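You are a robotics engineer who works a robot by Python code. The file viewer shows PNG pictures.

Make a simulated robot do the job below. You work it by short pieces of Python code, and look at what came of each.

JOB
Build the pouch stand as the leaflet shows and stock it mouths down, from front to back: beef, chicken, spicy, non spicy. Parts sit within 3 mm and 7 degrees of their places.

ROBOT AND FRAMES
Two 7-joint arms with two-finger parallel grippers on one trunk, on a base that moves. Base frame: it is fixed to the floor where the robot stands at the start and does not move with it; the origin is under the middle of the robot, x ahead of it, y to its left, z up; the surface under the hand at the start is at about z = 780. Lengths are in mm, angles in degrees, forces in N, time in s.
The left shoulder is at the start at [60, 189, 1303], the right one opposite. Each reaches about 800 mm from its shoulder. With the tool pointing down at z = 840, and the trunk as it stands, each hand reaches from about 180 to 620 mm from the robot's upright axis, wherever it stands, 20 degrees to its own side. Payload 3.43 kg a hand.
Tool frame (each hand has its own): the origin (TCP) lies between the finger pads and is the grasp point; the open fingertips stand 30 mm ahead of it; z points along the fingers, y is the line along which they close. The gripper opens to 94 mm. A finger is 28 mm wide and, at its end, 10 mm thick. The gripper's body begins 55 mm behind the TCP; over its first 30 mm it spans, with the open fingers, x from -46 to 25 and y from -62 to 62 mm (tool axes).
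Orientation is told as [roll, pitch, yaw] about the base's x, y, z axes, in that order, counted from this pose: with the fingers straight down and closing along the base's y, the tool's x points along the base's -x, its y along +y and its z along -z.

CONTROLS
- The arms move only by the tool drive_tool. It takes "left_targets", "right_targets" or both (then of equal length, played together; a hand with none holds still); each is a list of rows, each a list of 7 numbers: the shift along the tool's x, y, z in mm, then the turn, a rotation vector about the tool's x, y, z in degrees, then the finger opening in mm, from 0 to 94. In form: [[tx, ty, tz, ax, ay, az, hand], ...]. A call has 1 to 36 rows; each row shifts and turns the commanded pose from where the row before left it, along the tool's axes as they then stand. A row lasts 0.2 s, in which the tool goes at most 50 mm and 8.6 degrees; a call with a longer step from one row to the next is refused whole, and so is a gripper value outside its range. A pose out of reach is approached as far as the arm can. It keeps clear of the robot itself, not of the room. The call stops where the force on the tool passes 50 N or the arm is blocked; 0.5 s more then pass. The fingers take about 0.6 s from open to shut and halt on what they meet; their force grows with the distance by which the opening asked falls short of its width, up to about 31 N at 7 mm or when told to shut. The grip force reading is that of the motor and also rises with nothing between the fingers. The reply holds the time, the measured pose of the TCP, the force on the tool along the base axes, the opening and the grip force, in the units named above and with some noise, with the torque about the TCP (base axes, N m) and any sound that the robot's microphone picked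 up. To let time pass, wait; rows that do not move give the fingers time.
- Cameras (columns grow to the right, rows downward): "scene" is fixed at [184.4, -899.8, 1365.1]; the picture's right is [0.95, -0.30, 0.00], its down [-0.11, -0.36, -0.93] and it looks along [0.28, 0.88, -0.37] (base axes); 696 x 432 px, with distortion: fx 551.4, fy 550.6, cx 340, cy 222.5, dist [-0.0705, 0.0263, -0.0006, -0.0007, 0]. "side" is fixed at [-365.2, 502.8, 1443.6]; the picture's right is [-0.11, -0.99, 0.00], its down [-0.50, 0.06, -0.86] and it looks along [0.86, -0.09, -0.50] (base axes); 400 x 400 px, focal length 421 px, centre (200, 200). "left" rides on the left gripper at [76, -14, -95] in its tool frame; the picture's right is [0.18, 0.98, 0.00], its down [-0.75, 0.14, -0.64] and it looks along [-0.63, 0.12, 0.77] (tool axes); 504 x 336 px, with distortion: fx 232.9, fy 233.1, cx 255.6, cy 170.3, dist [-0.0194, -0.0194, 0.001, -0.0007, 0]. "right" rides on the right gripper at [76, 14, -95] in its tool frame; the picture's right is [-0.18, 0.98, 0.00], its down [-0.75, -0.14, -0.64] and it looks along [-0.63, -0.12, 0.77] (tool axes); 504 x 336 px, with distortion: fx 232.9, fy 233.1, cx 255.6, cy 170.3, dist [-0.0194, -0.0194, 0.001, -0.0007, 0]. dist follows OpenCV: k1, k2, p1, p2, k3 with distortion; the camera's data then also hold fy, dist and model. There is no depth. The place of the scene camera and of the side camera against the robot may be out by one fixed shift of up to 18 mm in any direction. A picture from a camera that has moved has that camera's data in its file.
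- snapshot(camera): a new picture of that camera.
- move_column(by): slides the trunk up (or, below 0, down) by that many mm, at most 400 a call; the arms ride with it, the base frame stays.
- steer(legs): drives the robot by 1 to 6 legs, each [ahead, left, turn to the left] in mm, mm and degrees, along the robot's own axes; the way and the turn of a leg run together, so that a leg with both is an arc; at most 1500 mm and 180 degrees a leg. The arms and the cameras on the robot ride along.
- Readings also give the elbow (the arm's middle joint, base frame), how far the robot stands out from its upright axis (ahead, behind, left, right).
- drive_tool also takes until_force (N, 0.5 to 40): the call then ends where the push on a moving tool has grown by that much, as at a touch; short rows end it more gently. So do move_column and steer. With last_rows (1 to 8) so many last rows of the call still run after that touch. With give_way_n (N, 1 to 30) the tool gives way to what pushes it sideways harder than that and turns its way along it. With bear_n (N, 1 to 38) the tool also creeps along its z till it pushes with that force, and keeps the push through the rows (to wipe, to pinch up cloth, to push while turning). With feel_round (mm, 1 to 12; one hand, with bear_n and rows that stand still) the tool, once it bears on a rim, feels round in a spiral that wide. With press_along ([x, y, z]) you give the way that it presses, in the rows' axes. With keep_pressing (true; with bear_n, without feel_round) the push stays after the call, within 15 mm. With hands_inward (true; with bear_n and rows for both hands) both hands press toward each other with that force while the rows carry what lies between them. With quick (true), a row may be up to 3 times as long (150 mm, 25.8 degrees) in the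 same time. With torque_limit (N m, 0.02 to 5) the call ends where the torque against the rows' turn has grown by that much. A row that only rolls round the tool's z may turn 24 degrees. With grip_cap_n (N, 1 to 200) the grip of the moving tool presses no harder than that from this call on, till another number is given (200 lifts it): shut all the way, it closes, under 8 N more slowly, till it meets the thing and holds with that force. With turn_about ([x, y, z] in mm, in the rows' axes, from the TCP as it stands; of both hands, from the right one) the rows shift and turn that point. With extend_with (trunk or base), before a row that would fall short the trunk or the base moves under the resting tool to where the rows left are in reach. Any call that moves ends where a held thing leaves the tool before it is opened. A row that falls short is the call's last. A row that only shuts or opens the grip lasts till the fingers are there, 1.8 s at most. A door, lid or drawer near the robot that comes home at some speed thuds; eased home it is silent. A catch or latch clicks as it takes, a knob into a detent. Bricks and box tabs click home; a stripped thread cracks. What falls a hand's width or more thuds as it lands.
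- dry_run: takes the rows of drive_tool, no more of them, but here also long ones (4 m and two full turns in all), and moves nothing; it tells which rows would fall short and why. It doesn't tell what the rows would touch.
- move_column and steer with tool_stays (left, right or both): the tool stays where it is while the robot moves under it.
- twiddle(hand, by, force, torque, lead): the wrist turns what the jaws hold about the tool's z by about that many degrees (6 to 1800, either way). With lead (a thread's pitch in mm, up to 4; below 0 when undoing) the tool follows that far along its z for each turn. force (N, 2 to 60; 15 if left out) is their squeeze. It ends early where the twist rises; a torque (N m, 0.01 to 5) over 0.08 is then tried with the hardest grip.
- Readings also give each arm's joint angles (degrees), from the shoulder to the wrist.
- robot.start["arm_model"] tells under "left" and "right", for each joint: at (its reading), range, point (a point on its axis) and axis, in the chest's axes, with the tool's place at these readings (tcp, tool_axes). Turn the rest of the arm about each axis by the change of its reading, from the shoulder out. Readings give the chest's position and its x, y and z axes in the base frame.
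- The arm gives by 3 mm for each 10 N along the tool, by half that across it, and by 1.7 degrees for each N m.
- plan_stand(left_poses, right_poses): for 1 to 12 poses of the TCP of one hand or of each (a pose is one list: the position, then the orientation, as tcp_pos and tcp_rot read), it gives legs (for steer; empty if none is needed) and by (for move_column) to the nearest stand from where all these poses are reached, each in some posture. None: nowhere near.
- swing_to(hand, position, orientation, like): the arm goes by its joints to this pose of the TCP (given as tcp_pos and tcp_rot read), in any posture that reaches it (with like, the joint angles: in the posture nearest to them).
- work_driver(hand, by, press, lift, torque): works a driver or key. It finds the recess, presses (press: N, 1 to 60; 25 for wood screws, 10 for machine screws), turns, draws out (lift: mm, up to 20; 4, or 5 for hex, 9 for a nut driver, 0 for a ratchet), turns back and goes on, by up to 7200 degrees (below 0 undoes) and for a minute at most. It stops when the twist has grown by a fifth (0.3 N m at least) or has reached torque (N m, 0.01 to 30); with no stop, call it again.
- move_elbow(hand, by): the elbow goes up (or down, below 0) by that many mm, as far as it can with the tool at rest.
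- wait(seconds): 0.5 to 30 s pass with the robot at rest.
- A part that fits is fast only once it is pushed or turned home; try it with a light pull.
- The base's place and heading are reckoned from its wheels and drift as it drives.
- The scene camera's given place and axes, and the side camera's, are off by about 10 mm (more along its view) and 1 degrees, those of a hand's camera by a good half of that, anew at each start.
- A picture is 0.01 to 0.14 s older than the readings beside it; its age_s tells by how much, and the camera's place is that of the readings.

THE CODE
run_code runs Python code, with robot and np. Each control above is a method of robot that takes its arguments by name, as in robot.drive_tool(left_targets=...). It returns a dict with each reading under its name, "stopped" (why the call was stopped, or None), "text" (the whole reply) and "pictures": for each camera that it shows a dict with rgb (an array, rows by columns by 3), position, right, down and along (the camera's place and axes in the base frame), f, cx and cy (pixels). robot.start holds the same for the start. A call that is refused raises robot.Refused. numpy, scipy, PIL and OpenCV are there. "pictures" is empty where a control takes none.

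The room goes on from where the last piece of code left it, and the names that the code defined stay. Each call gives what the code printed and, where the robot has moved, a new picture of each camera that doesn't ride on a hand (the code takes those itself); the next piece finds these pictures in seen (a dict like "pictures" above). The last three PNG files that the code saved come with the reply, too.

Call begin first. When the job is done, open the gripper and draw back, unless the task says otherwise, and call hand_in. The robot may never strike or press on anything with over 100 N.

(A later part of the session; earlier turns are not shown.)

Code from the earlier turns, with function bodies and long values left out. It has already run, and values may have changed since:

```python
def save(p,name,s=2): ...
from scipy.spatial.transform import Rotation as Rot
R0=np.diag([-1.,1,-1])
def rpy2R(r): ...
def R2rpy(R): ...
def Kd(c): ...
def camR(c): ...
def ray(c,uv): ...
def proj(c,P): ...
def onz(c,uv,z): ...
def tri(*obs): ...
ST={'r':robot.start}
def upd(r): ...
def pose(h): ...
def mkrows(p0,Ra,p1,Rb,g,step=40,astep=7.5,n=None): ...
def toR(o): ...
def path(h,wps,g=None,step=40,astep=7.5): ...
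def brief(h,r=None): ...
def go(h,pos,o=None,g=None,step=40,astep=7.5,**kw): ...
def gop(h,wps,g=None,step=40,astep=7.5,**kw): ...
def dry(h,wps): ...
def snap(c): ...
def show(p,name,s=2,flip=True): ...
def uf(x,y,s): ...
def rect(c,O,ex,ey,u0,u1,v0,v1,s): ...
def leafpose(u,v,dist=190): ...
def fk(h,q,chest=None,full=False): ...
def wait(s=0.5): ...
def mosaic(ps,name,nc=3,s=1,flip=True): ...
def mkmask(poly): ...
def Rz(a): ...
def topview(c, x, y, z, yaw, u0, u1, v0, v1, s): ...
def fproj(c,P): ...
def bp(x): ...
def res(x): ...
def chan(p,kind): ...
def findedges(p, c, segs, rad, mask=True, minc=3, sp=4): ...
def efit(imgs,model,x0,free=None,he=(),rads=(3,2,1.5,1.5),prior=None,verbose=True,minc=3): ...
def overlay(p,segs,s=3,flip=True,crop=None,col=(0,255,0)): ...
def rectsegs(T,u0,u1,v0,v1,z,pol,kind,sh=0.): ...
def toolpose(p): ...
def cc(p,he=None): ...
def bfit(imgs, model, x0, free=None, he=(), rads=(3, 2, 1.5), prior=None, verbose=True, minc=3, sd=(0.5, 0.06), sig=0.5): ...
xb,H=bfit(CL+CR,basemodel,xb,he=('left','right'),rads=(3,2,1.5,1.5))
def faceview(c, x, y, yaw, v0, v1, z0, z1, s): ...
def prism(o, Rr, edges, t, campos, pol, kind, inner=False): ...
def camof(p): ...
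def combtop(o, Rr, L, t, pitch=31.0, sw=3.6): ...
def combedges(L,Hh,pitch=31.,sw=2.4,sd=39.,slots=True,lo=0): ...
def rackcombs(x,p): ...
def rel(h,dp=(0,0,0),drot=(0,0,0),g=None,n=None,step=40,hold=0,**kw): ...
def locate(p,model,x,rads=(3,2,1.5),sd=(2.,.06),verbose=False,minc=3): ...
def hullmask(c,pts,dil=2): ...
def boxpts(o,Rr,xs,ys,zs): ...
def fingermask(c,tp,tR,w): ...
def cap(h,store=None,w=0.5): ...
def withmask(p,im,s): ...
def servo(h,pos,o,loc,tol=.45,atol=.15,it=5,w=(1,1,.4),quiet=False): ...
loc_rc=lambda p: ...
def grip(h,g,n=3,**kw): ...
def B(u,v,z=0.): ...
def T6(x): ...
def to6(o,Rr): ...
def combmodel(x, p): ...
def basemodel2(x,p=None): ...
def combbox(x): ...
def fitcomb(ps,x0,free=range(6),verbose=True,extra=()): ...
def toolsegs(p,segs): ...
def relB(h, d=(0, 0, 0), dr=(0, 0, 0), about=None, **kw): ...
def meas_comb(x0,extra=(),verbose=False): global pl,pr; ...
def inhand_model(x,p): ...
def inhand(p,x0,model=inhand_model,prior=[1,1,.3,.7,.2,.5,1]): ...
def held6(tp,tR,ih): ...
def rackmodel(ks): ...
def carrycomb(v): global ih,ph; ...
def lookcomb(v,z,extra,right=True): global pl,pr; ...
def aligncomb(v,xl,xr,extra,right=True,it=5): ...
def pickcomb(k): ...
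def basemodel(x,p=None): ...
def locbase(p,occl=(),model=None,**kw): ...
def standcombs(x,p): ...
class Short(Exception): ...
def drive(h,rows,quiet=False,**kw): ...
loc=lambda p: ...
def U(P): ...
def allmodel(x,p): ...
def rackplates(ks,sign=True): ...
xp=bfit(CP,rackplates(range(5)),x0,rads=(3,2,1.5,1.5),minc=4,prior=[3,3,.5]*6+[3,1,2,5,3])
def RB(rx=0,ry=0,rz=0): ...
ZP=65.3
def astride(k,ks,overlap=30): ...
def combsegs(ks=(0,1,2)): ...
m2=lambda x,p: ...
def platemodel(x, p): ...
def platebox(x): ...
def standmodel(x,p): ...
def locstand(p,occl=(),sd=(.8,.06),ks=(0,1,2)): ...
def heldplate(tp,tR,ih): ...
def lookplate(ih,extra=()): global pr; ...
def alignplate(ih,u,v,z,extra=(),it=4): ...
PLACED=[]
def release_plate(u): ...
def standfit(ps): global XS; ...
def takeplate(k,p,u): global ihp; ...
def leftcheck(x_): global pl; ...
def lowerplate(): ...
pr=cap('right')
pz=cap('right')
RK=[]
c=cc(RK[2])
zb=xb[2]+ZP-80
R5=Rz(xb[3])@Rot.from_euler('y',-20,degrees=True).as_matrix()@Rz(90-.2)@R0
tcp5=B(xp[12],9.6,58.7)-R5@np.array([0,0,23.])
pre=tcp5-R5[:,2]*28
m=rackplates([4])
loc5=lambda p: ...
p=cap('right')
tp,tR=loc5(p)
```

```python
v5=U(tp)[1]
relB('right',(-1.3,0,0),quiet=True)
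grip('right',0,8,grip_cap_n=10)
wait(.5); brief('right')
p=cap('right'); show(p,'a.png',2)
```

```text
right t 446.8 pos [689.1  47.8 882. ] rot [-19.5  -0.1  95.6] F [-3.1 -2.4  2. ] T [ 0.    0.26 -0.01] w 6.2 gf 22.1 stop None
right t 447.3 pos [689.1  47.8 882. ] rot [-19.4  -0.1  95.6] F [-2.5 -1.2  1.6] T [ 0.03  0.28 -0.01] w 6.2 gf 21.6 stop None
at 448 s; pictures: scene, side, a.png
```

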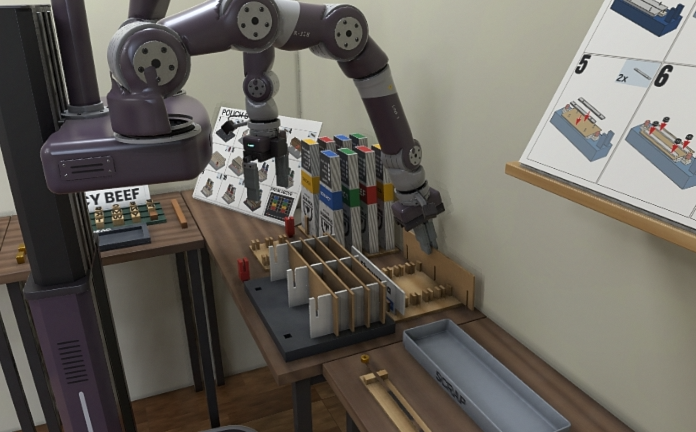

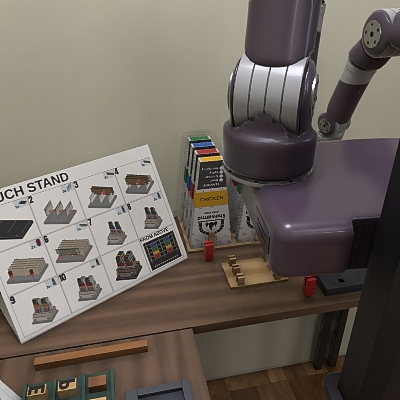

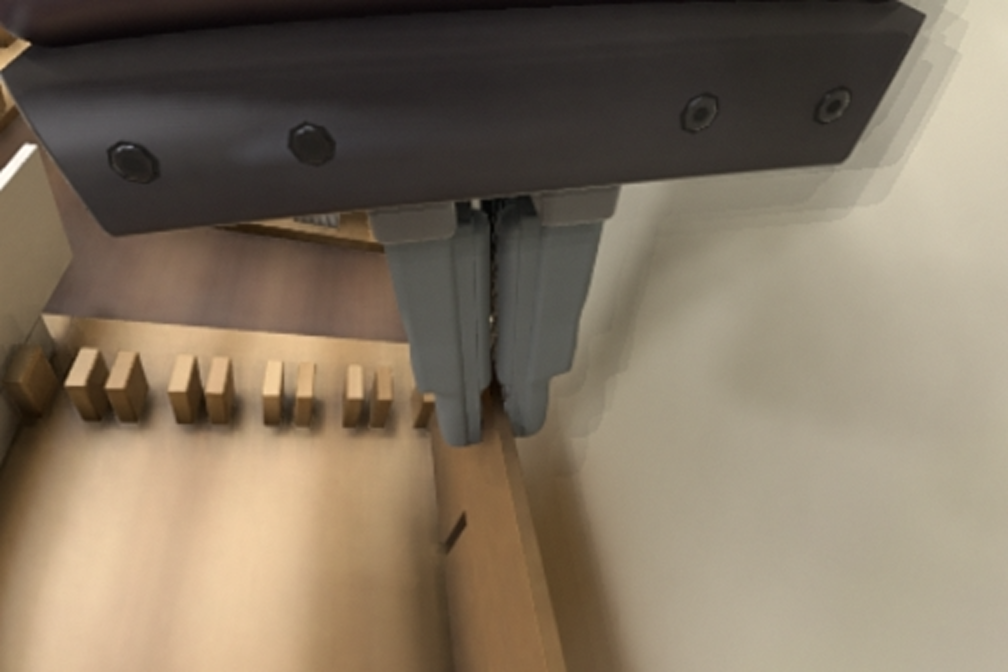

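```python
for d in [(-1.5,0,4),(-1.5,0,4),(-2,0,3)]:
    r=relB('right',d,step=1,hold=2)
p=cap('right'); show(p,'a.png',2)
```

```text
right t 449.3 pos [688.9  48.9 886. ] rot [-19.6  -0.1  95.7] F [-2.   0.5 -1.9] T [-0.02  0.18  0.01] w 6.4 gf 10.4 stop None
right t 450.8 pos [687.9  47.3 889.7] rot [-19.7  -0.1  95.7] F [-1.6 -0.1 -0.6] T [0.05 0.15 0.  ] w 6.1 gf 9.3 stop None
right t 452.1 pos [685.1  46.5 892.8] rot [-19.8  -0.1  95.6] F [-0.5 -0.2 -1.2] T [0.03 0.09 0.  ] w 5.7 gf 9.1 stop None
at 453 s; pictures: scene, side, a.png
```

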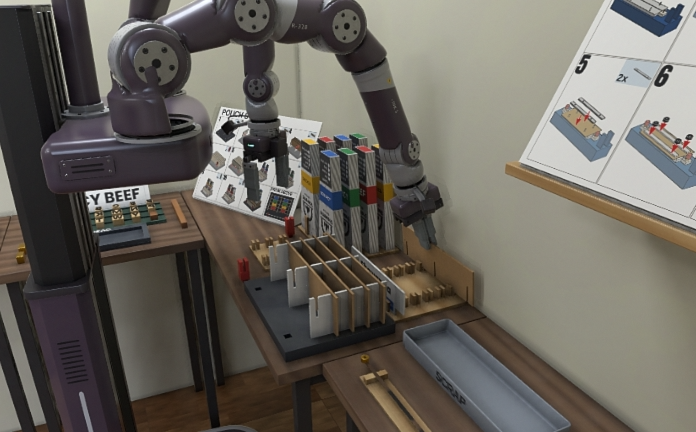

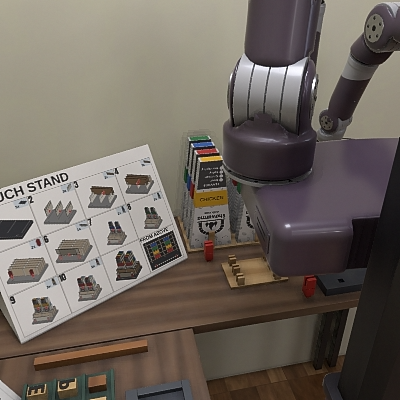

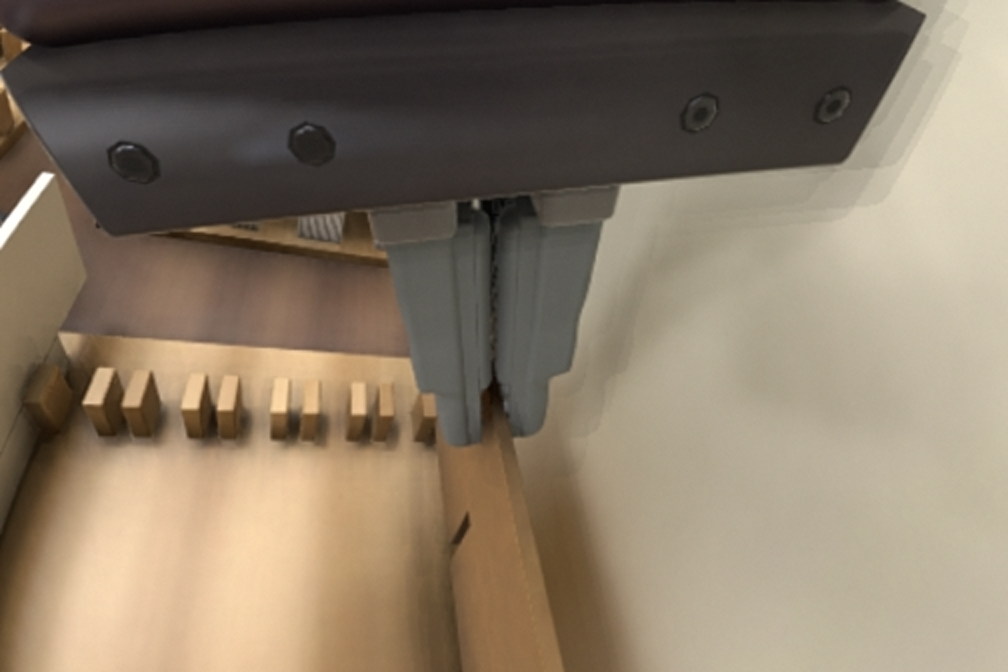

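```python
for d in [(-3.5,0,3),(-5,0,4),(-7,0,6),(-10,0,8)]:
    r=relB('right',d,step=1.5,hold=2)
grip('right',0,4,grip_cap_n=200)
p=cap('right'); show(p,'a.png',2)
```

```text
right t 454.1 pos [682.2  47.1 895.9] rot [-19.9   0.   95.6] F [-0.9 -0.2 -0.4] T [0.   0.11 0.02] w 5.3 gf 8.6 stop None
right t 455.6 pos [677.5  46.1 900.3] rot [-19.6   0.   95.6] F [0.  0.9 0. ] T [0.04 0.06 0.  ] w 4.2 gf 8.6 stop None
right t 457.5 pos [671.3  44.7 906.2] rot [-19.9   0.1  95.8] F [0.3 0.6 0. ] T [ 0.01 -0.02 -0.03] w 3.9 gf 9.4 stop None
right t 459.8 pos [660.8  44.8 913.2] rot [-19.9   0.1  95.7] F [-0.4  0.4 -0.1] T [ 0.01 -0.01  0.02] w 3.9 gf 8.7 stop None
right t 460.7 pos [661.4  44.1 913.1] rot [-19.8   0.1  95.7] F [-0.5  1.2 -1.3] T [0.01 0.   0.03] w 2.9 gf 31.6 stop None
at 461 s; pictures: scene, side, a.png
```

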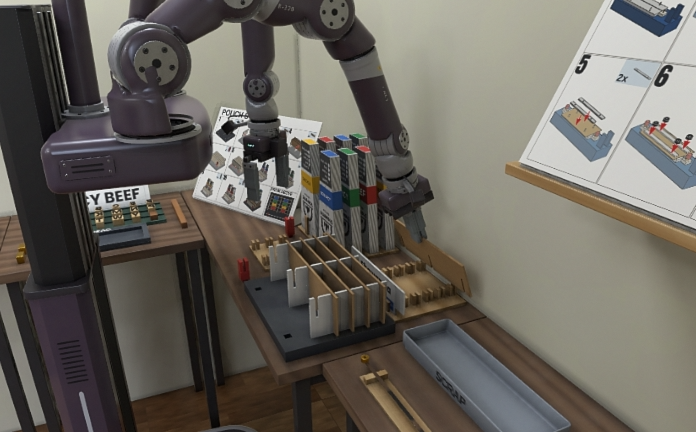

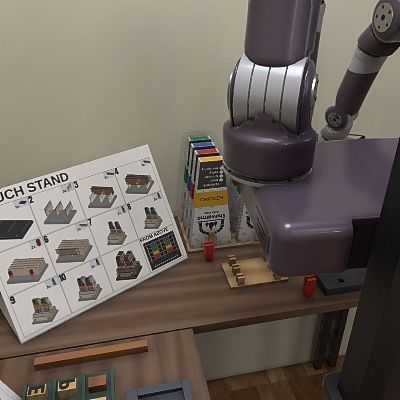

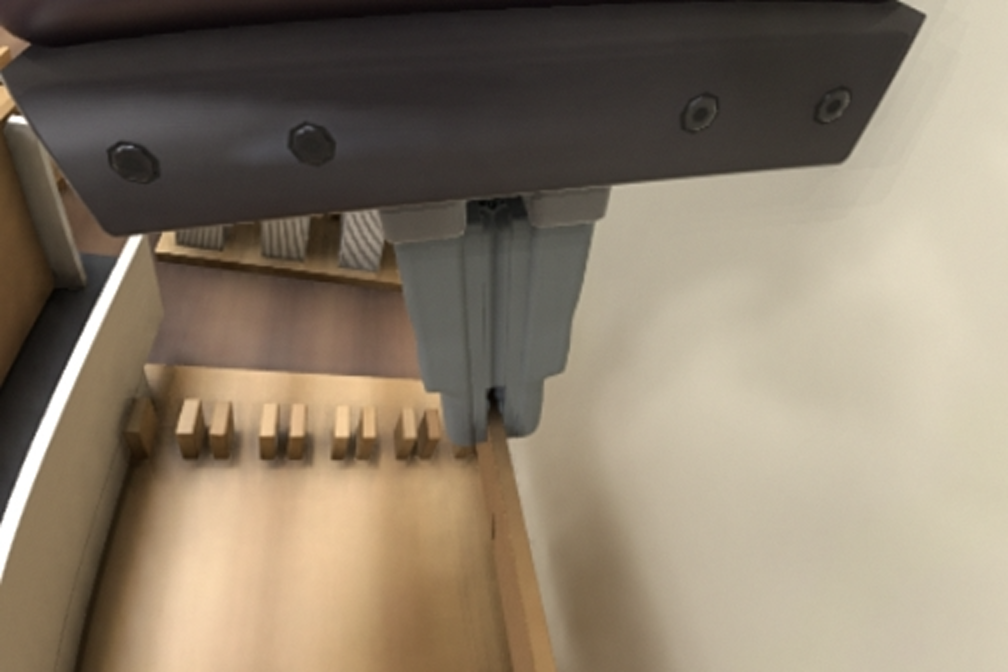

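```python
gop('right',[(B(195,10,135),None),(B(170,10,200),RB(0,0,90)),(B(20,24,205),RB(0,0,90))],step=18,astep=4)
ihp=np.array([v5+14.4,0,96.,0,0,0])
go('left',B(-45,215,240),RB(0,0,-70))
x_=lookplate(ihp); pl=cap('left',w=0); locstand(pl,[platebox(x_)])
save(overlay(pl,combsegs()+platemodel(x_,pl),3),'a.png',1)
def platetop(x,p):
    o,Rr=T6(x); return rectsegs((o+Rr[:,2]*80,Rr),-2.1,2.1,-135,135,0,0,'rb',1.)[:2]+prism(o,Rr@Rz(90),[(-112,0,-6,0,(0,-1)),(6,0,112,0,(0,-1))],4.,camof(p),0,'rb')
save(overlay(pr,combsegs()+platetop(x_,pr),3),'b.png',1)
```

```text
right t 464.9 pos [ 463.8   40.6 1007.2] rot [-0.1 -0.1 95.8] F [ 0.  -0.6  0.6] T [-0.01  0.02  0.  ] w 2.9 gf 31.4 stop None
left t 465.9 pos [ 381.1  224.6 1040.7] rot [  0.   -0.2 -64. ] F [-0.1  0.4 -0.2] T [0.   0.02 0.  ] w 93.9 gf 0.1 stop None
  plate [ 21.52  -0.59 117.09   0.11  -0.07  -0.08] [ 1.88 -1.4   6.31]
at 466 s; pictures: scene, side, a.png, b.png
```

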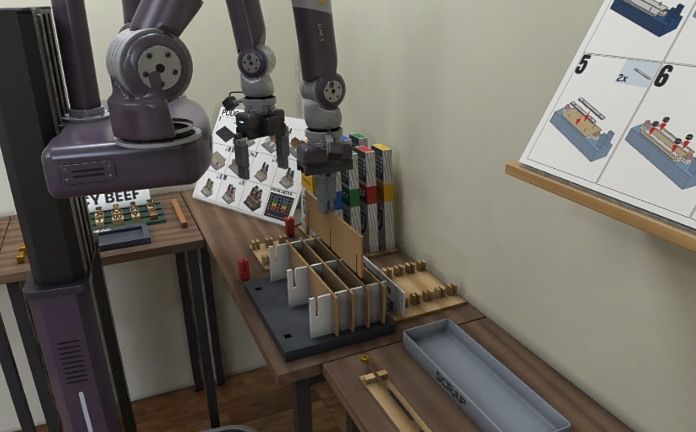

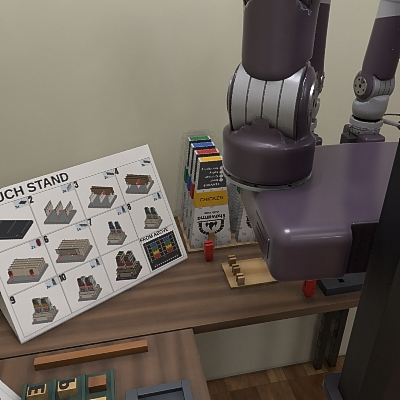

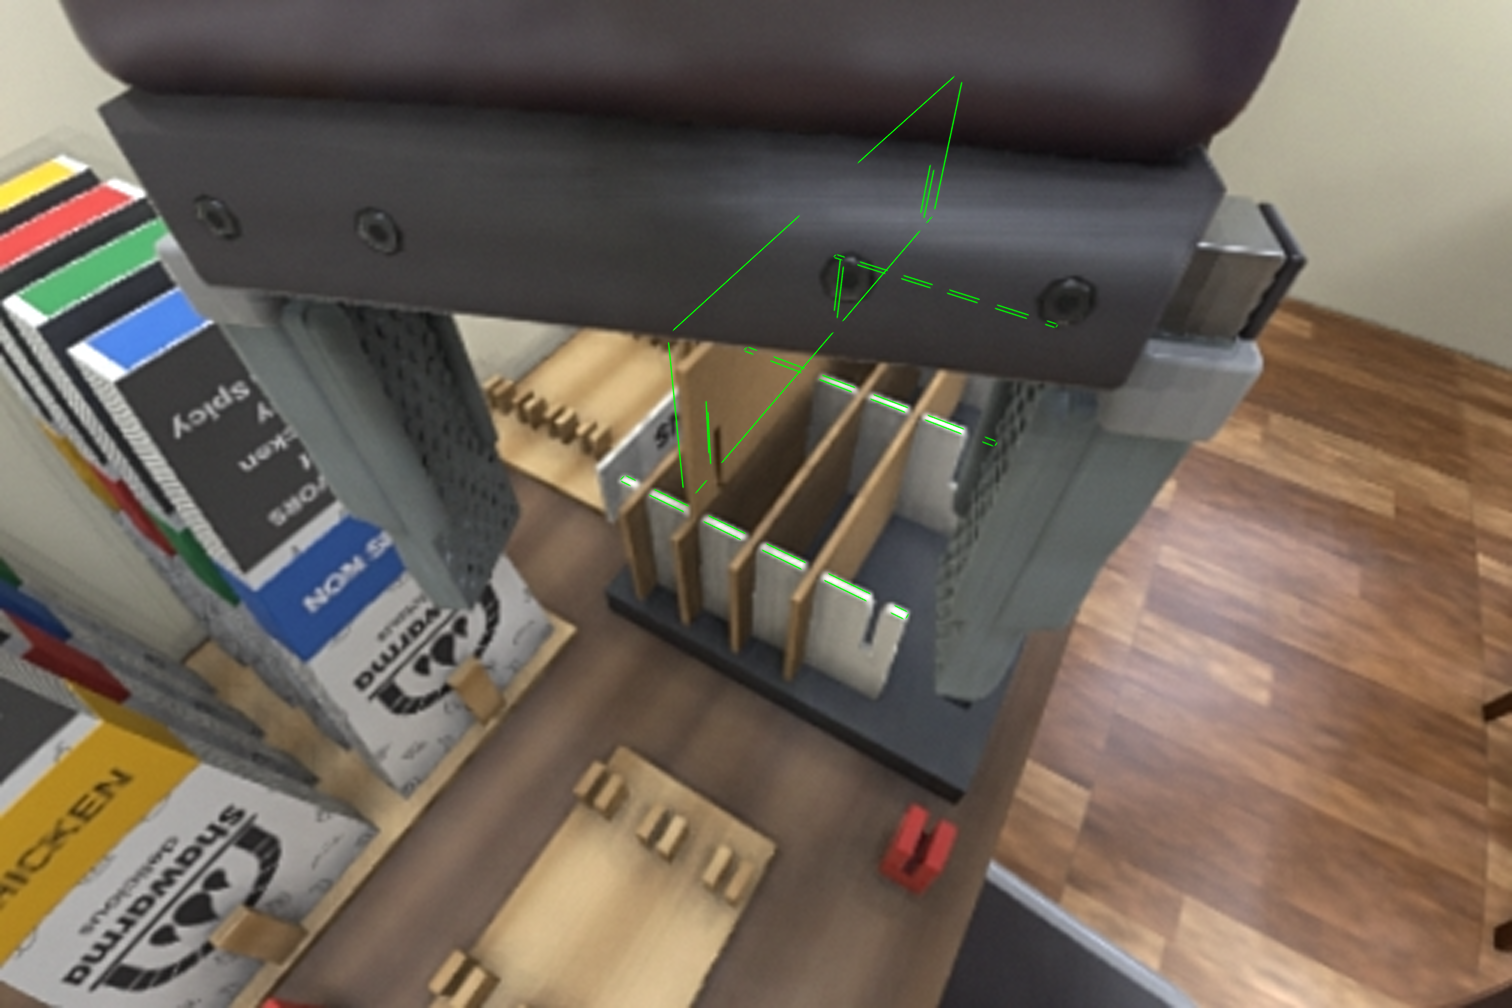

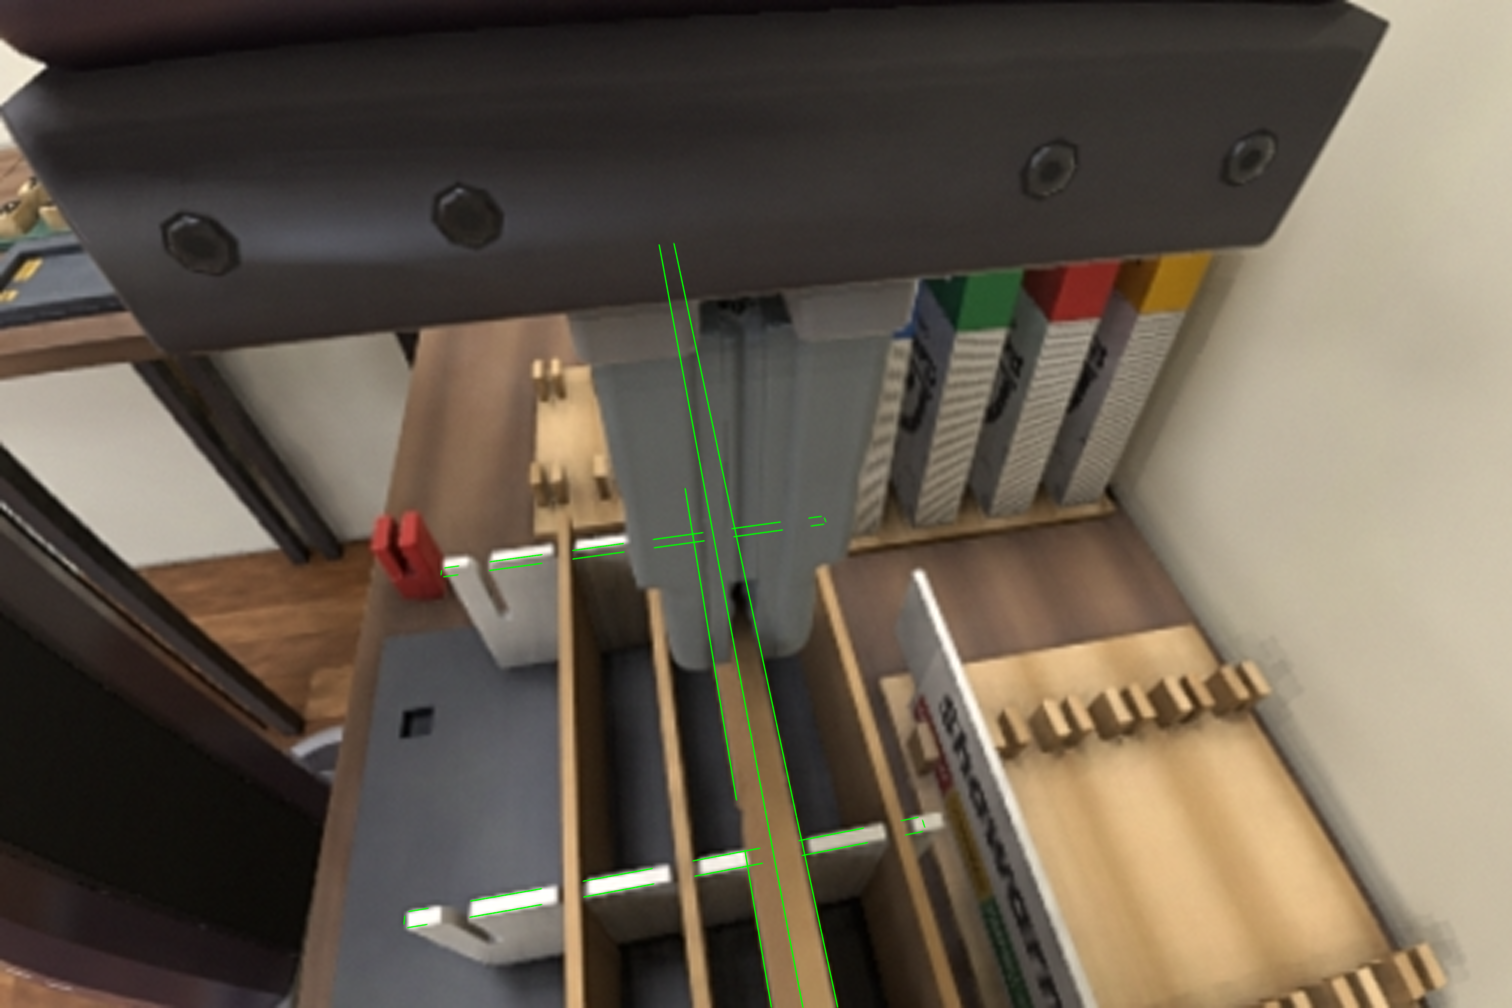

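```python
PU={62.9:62.6,31.4:31.3,0:0.1,-31.45:-31.2,-62.9:-62.8}
def gridsegs():
    sg=combsegs()
    for u in PLACED: sg+=rectsegs(T6([PU[u],0,80.6,0,0,0]),-2.1,2.1,-135,135,0,1,'rb',1.)[:2]
    b=basemodel(xb); sg+=b[12:21]
    return sg
def locstand(p,occl=(),sd=(.7,.06),ks=None,verbose=False):
    m0=p['mask']; m=m0.copy()
    for pts in occl: m|=hullmask(cc(p),pts,1)
    p['mask']=m; r=locate(p,lambda x,p:gridsegs(),xb,sd=sd,minc=5,rads=(2.5,2,1.5),verbose=verbose); p['mask']=m0; p.pop('_cp',None); return r
pr['d']=np.zeros(6); x_=heldplate(*toolpose(pr),ihp); tp,tR=locstand(pr,[platebox(x_)]); x_=heldplate(tp,tR,ihp); print(x_,pr['d'])
locstand(pl,[platebox(x_)]); print(pl['d'])
save(overlay(pl,gridsegs()+platemodel(x_,pl),6,crop=(180,90,340,240)),'a.png',1)
save(overlay(pr,gridsegs()+platetop(x_,pr),3),'b.png',1)
```

```text
[ 17.92   0.8  110.6    0.09  -0.12  -0.11] [-1.91 -0.37 -0.18 -0.03 -0.05 -0.02]
[-0.42 -0.56  0.22 -0.01  0.01 -0.02]
at 466 s; pictures: a.png, b.png
```

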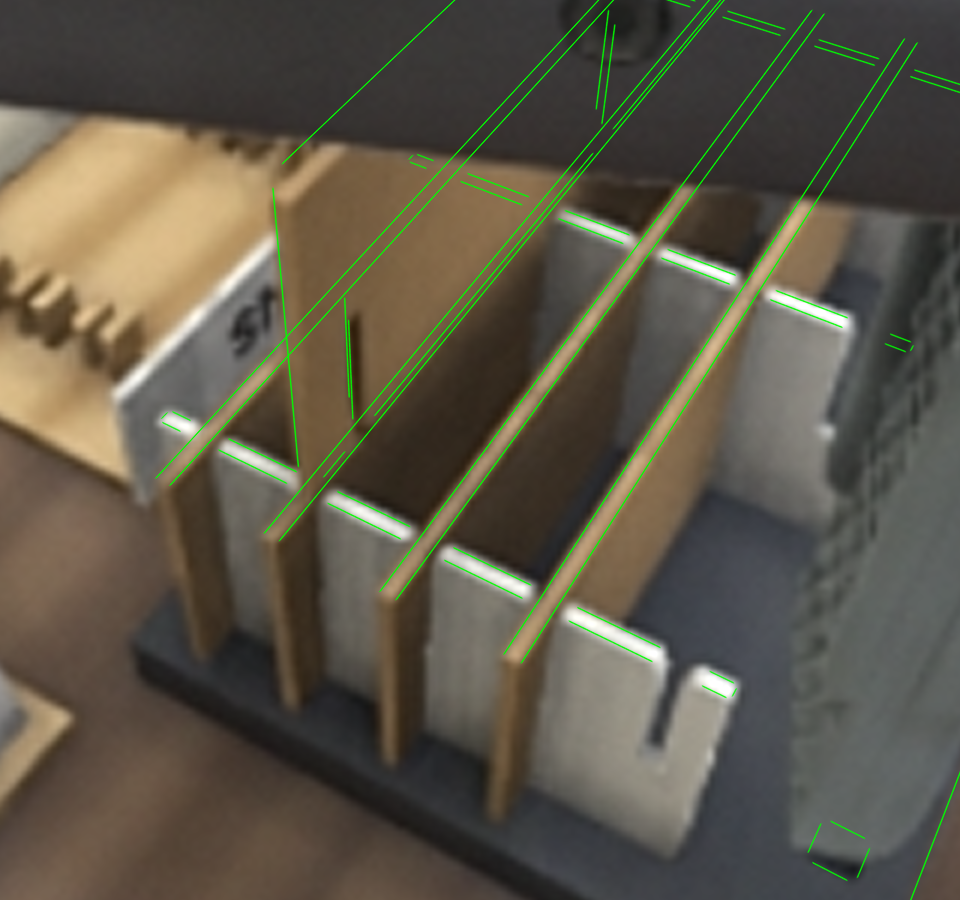

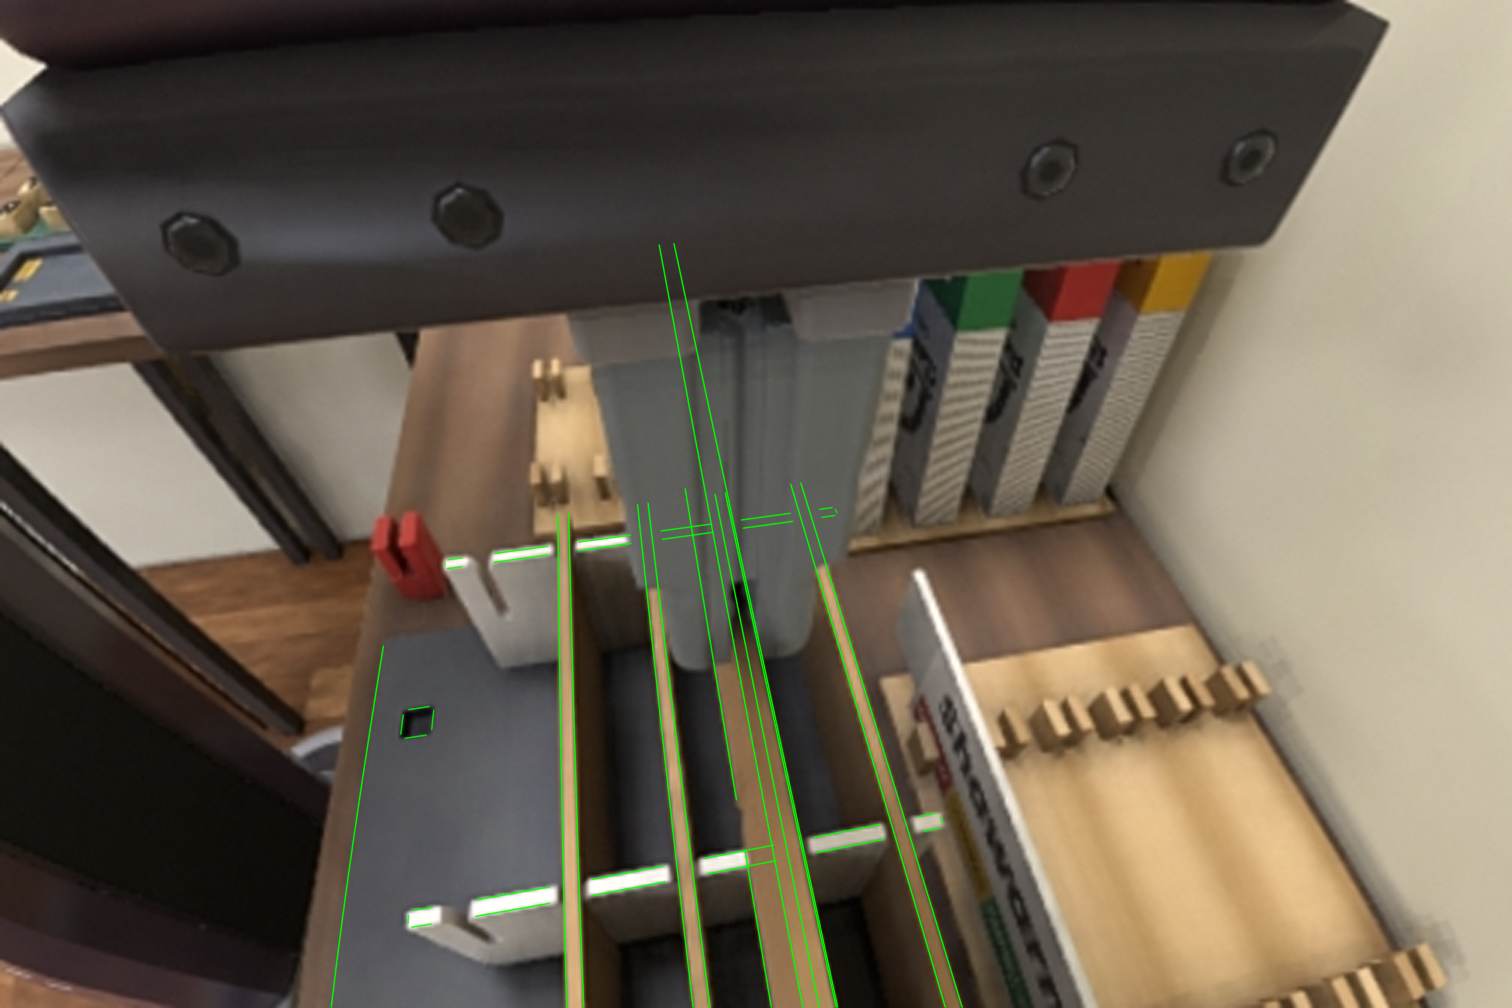

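```python
go('right',B(110,-30,200),RB(0,0,90),step=20)
PV=[]
for pos,o in [(B(-20,140,240),RB(0,0,-20)),(B(-25,40,235),RB(0,0,-10))]:
    try: go('left',pos,o,step=25)
    except Short: pass
    cap('left',PV)
x_=lookplate(ihp)
for p in PV: locstand(p,[platebox(x_)]); print(p['d'])
save(overlay(PV[0],platemodel(x_,PV[0]),3),'a.png',1); save(overlay(PV[1],platemodel(x_,PV[1]),3),'b.png',1)
```

```text
right t 468.1 pos [ 559.1   -6.2 1000. ] rot [-0.1 -0.1 95.8] F [ 0.2 -0.1 -0.8] T [0.01 0.01 0.01] w 2.9 gf 30.7 stop None
left t 470.0 pos [ 413.5  149.3 1042.3] rot [  0.4   0.2 -14.1] F [-0.5 -1.2  0.5] T [-0.02 -0.04 -0.04] w 93.9 gf 0.0 stop None
left t 471.8 pos [ 421.    50.2 1034.4] rot [-0.1 -0.3 -4.3] F [-0.3 -0.1  0.1] T [0.01 0.   0.  ] w 93.9 gf 0.2 stop None
  plate [107.85 -55.79 103.18   0.16  -0.14  -0.11] [-0.77  0.52  0.81]
[ 0.23 -0.27 -0.86  0.04 -0.02  0.03]
[-0.37  0.18 -1.54  0.07 -0.02 -0.02]
at 473 s; pictures: scene, side, a.png, b.png
```

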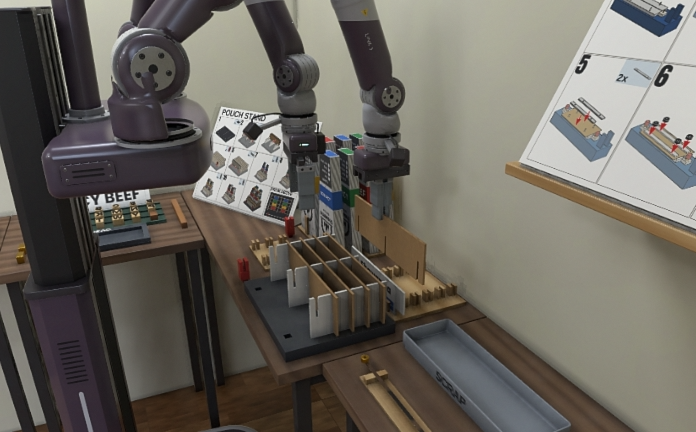

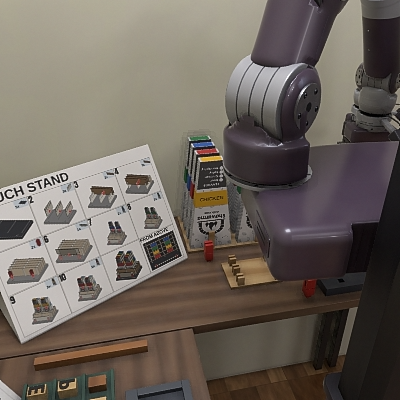

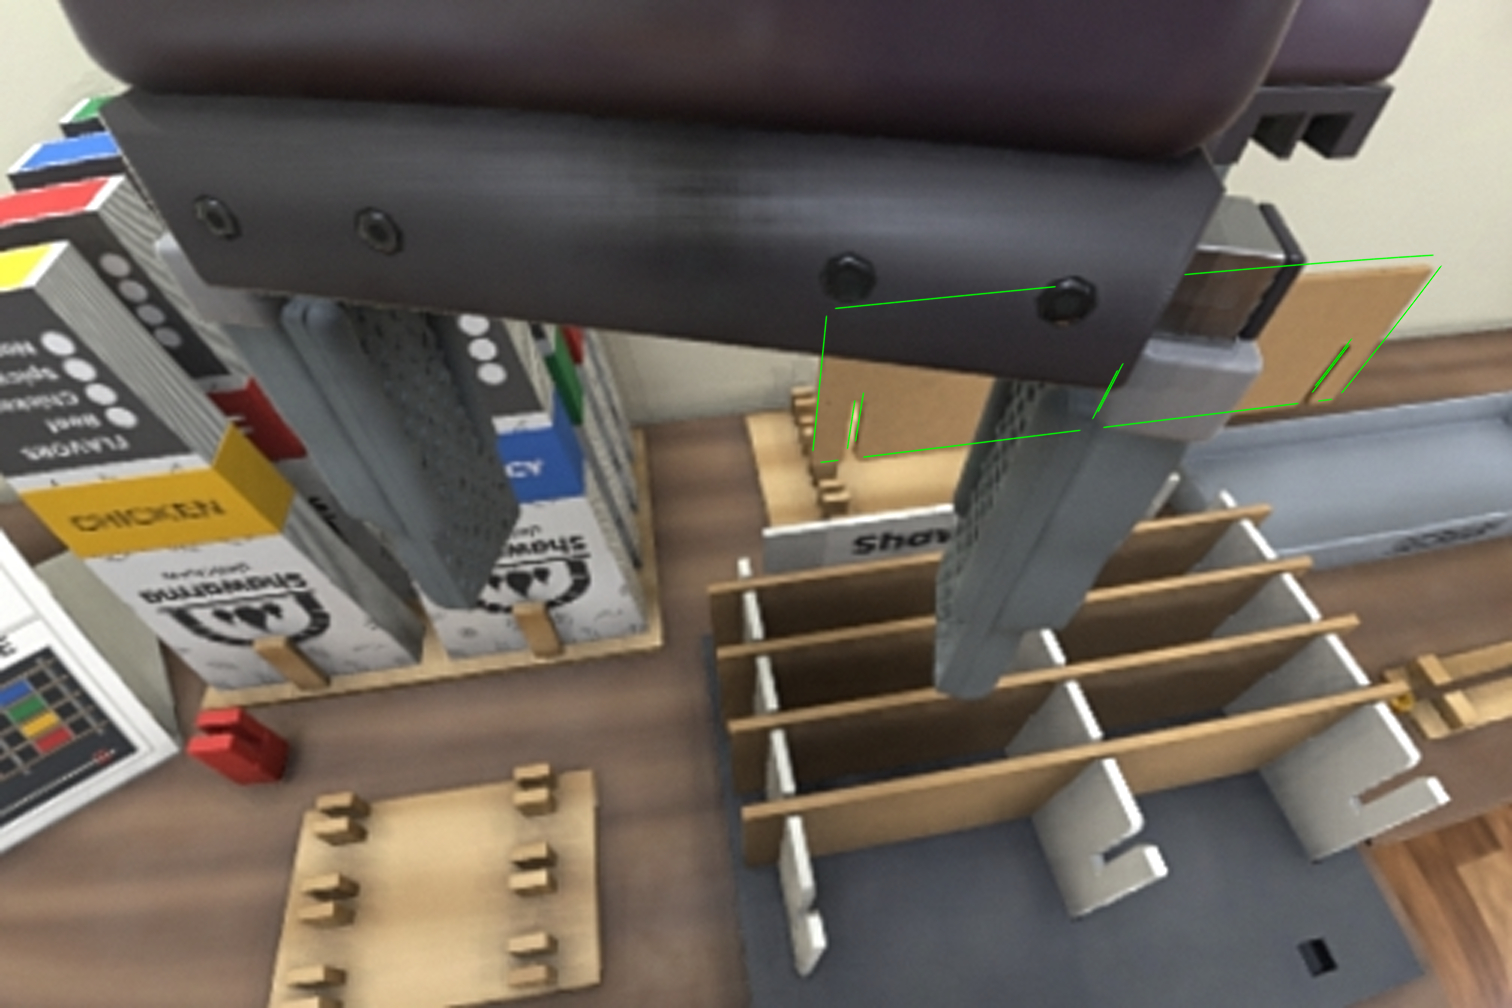

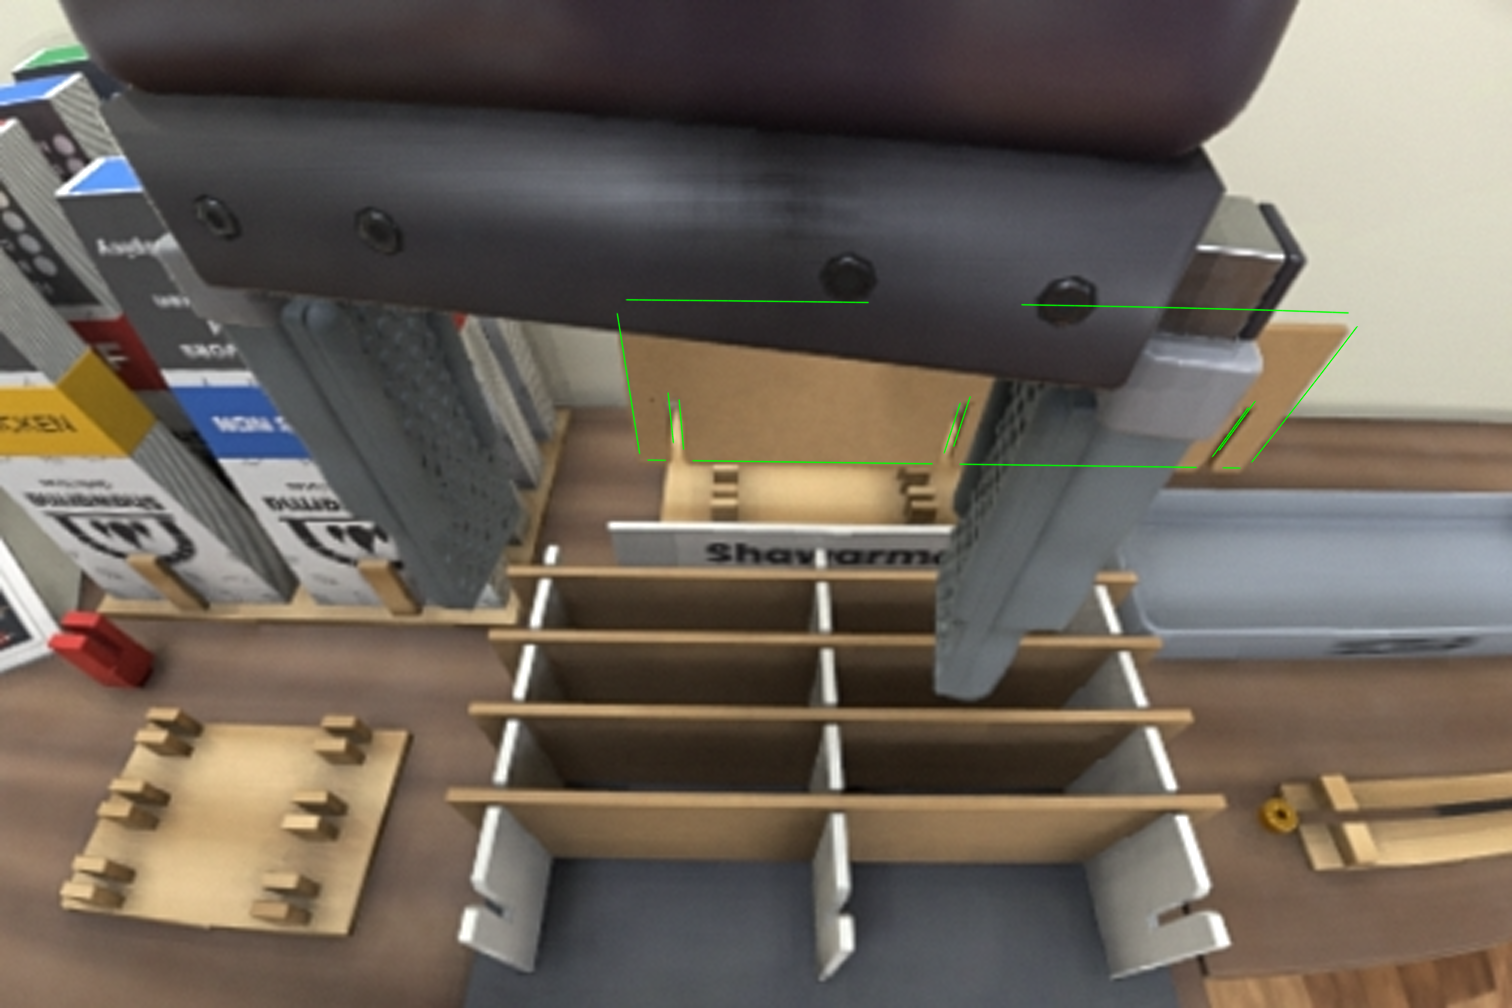

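```python
def pm(x,p): return platetop(x,p) if p['hand']=='right' else platemodel(x,p)
y0=x_.copy(); y0[2]-=3
y=bfit(PV+[pr],pm,y0,sd=(.15,.02),prior=[2,3,4,2,2,1],rads=(4,3,2,1.5,1.5))
def ihfrom(y,p):
    tp,tR=toolpose(p); o,Rr=T6(y); return np.r_[tR.T@(o-tp),Rot.from_matrix((tR@R0@Rz(-90)).T@Rr).as_euler('xyz',degrees=True)]
print(ihfrom(y,pr))
save(overlay(PV[1],platemodel(y,PV[1]),5,crop=(190,90,470,180)),'a.png',1); save(overlay(pr,platetop(y,pr),5,crop=(200,180,330,336)),'b.png',1)
```

```text
n [54, 54, 28] mad [0.34 0.27 0.16]
 x [109.14 -54.85  99.56   0.41  -0.5   -0.1 ]
 sd [0.17 0.2  0.31 0.15 0.11 0.11]
[23.84 -0.67 98.79  0.2  -0.43 -0.  ]
at 473 s; pictures: a.png, b.png
```

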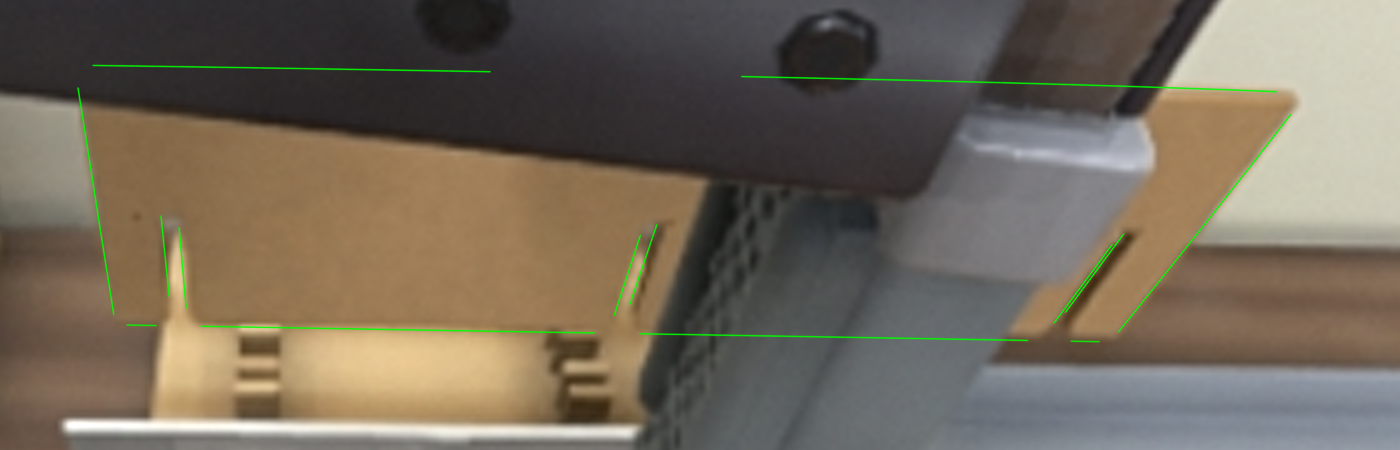

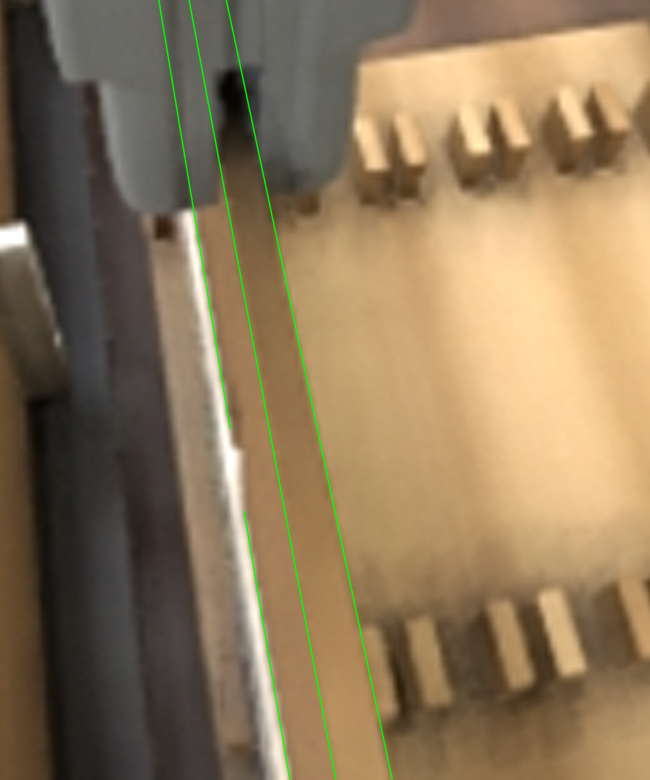

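```python
ihp=np.array([24.2,-.5,98.,.2,-.3,0])
gop('left',[(B(-25,150,240),RB(0,0,-40)),(B(-45,240,240),RB(0,0,-75))],step=30)
go('right',B(-62.9,24,196),RB(0,0,90),step=22)
x_=alignplate(ihp,-62.8,0,87)
y=leftcheck(x_); save(overlay(pl,gridsegs()+platemodel(y,pl),6,crop=(200,110,360,260)),'a.png',1); print(ST['r']['right_joint angles'])
```

```text
left t 475.2 pos [ 378.2  247.3 1041.9] rot [ -0.3   0.2 -68.8] F [1.  0.3 0.2] T [ 0.01  0.01 -0.01] w 93.9 gf 0.1 stop None
right t 477.5 pos [384.4  30.8 997.9] rot [ 0.  -0.2 96.3] F [-0.2 -0.2 -0.9] T [-0.02  0.   -0.01] w 2.9 gf 31.3 stop None
  plate [-63.02  -0.7   99.42   0.27  -0.41   0.38] [-1.75 -0.28  0.12]
  plate [-62.42   0.36  86.67  -0.12  -0.04  -0.04] [-1.53 -0.09  0.77]
  left sees [-62.42   0.87  87.29   0.04  -0.04  -0.04] [-1.05 -0.17 -0.49]
[-19.0, 28.2, 33.1, 127.9, 1.4, -8.8, -78.4]
at 479 s; pictures: scene, side, a.png
```

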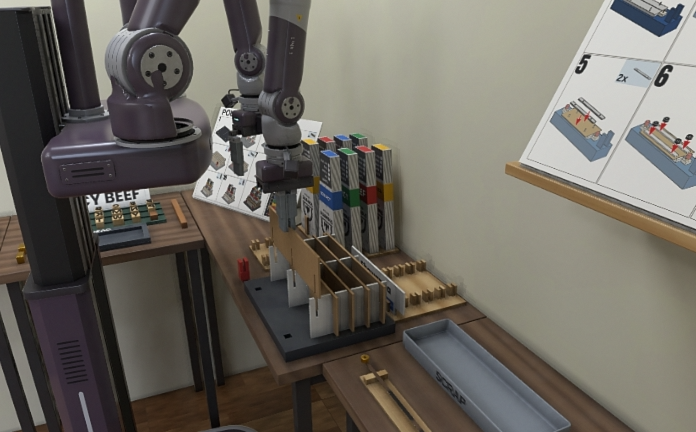

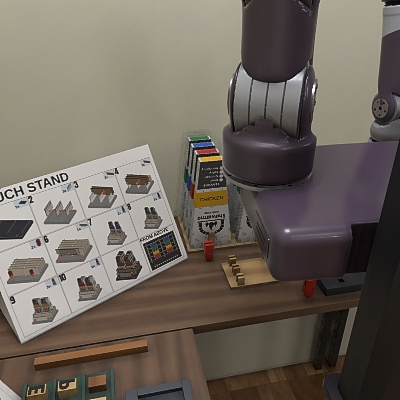

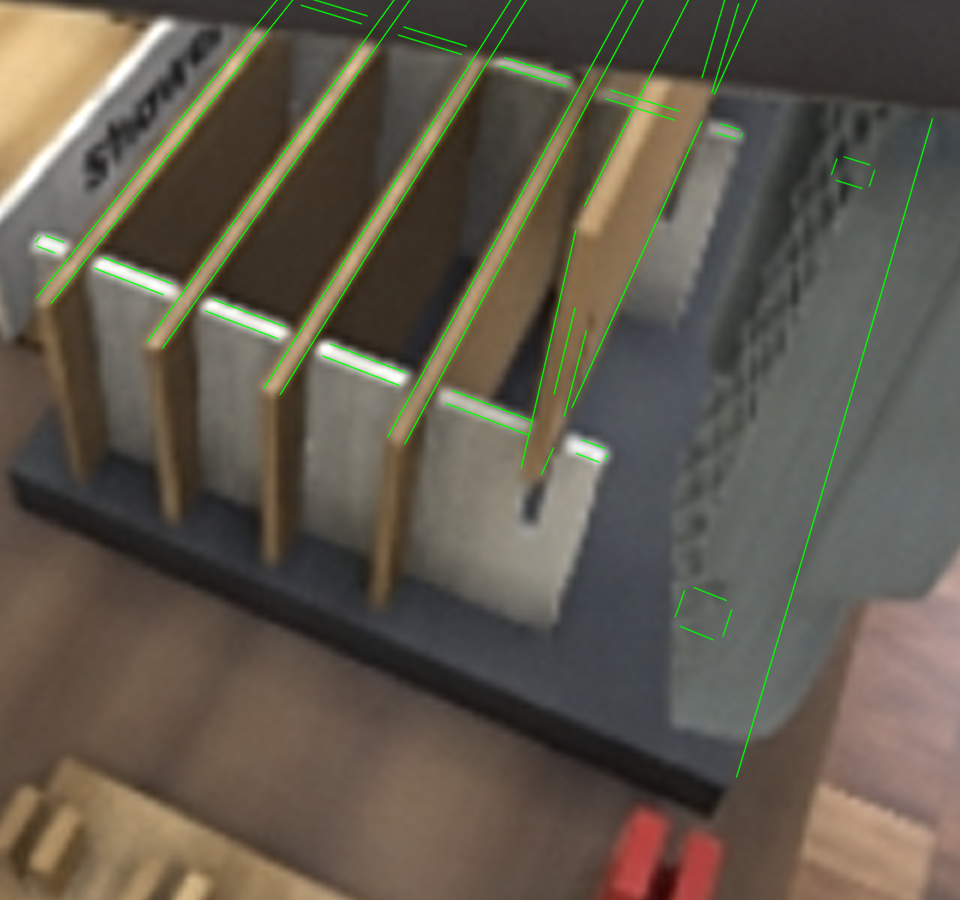

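```python
relB('right',(-.3,-.3,0),quiet=True)
lowerplate(); pl=cap('left',w=0); show(pl,'a.png',2); show(pr,'b.png',2)
```

```text
right t 481.7 pos [384.6  31.8 954.6] rot [ 0.4  0.3 95.8] F [0.8 1.4 0.6] T [-0.01  0.    0.02] w 2.9 gf 31.2 stop None
  plate [-63.    -0.37  56.83  -0.11  -0.04  -0.02] [-0.99 -0.92  0.86]
right t 485.8 pos [385.   30.  901.2] rot [ 0.3  0.2 95.7] F [0.  0.9 1.2] T [ 0.23 -0.01 -0.06] w 2.9 gf 31.3 stop stopped in row 16 (right hand): the force on the tool changed by as much as was asked; the commanded pose now lies on the row's line, as far along as the tool got
  plate [-62.74  -0.5    3.09  -0.02  -0.07  -0.16] [-1.31  0.42 -0.22]
at 486 s; pictures: scene, side, a.png, b.png
```

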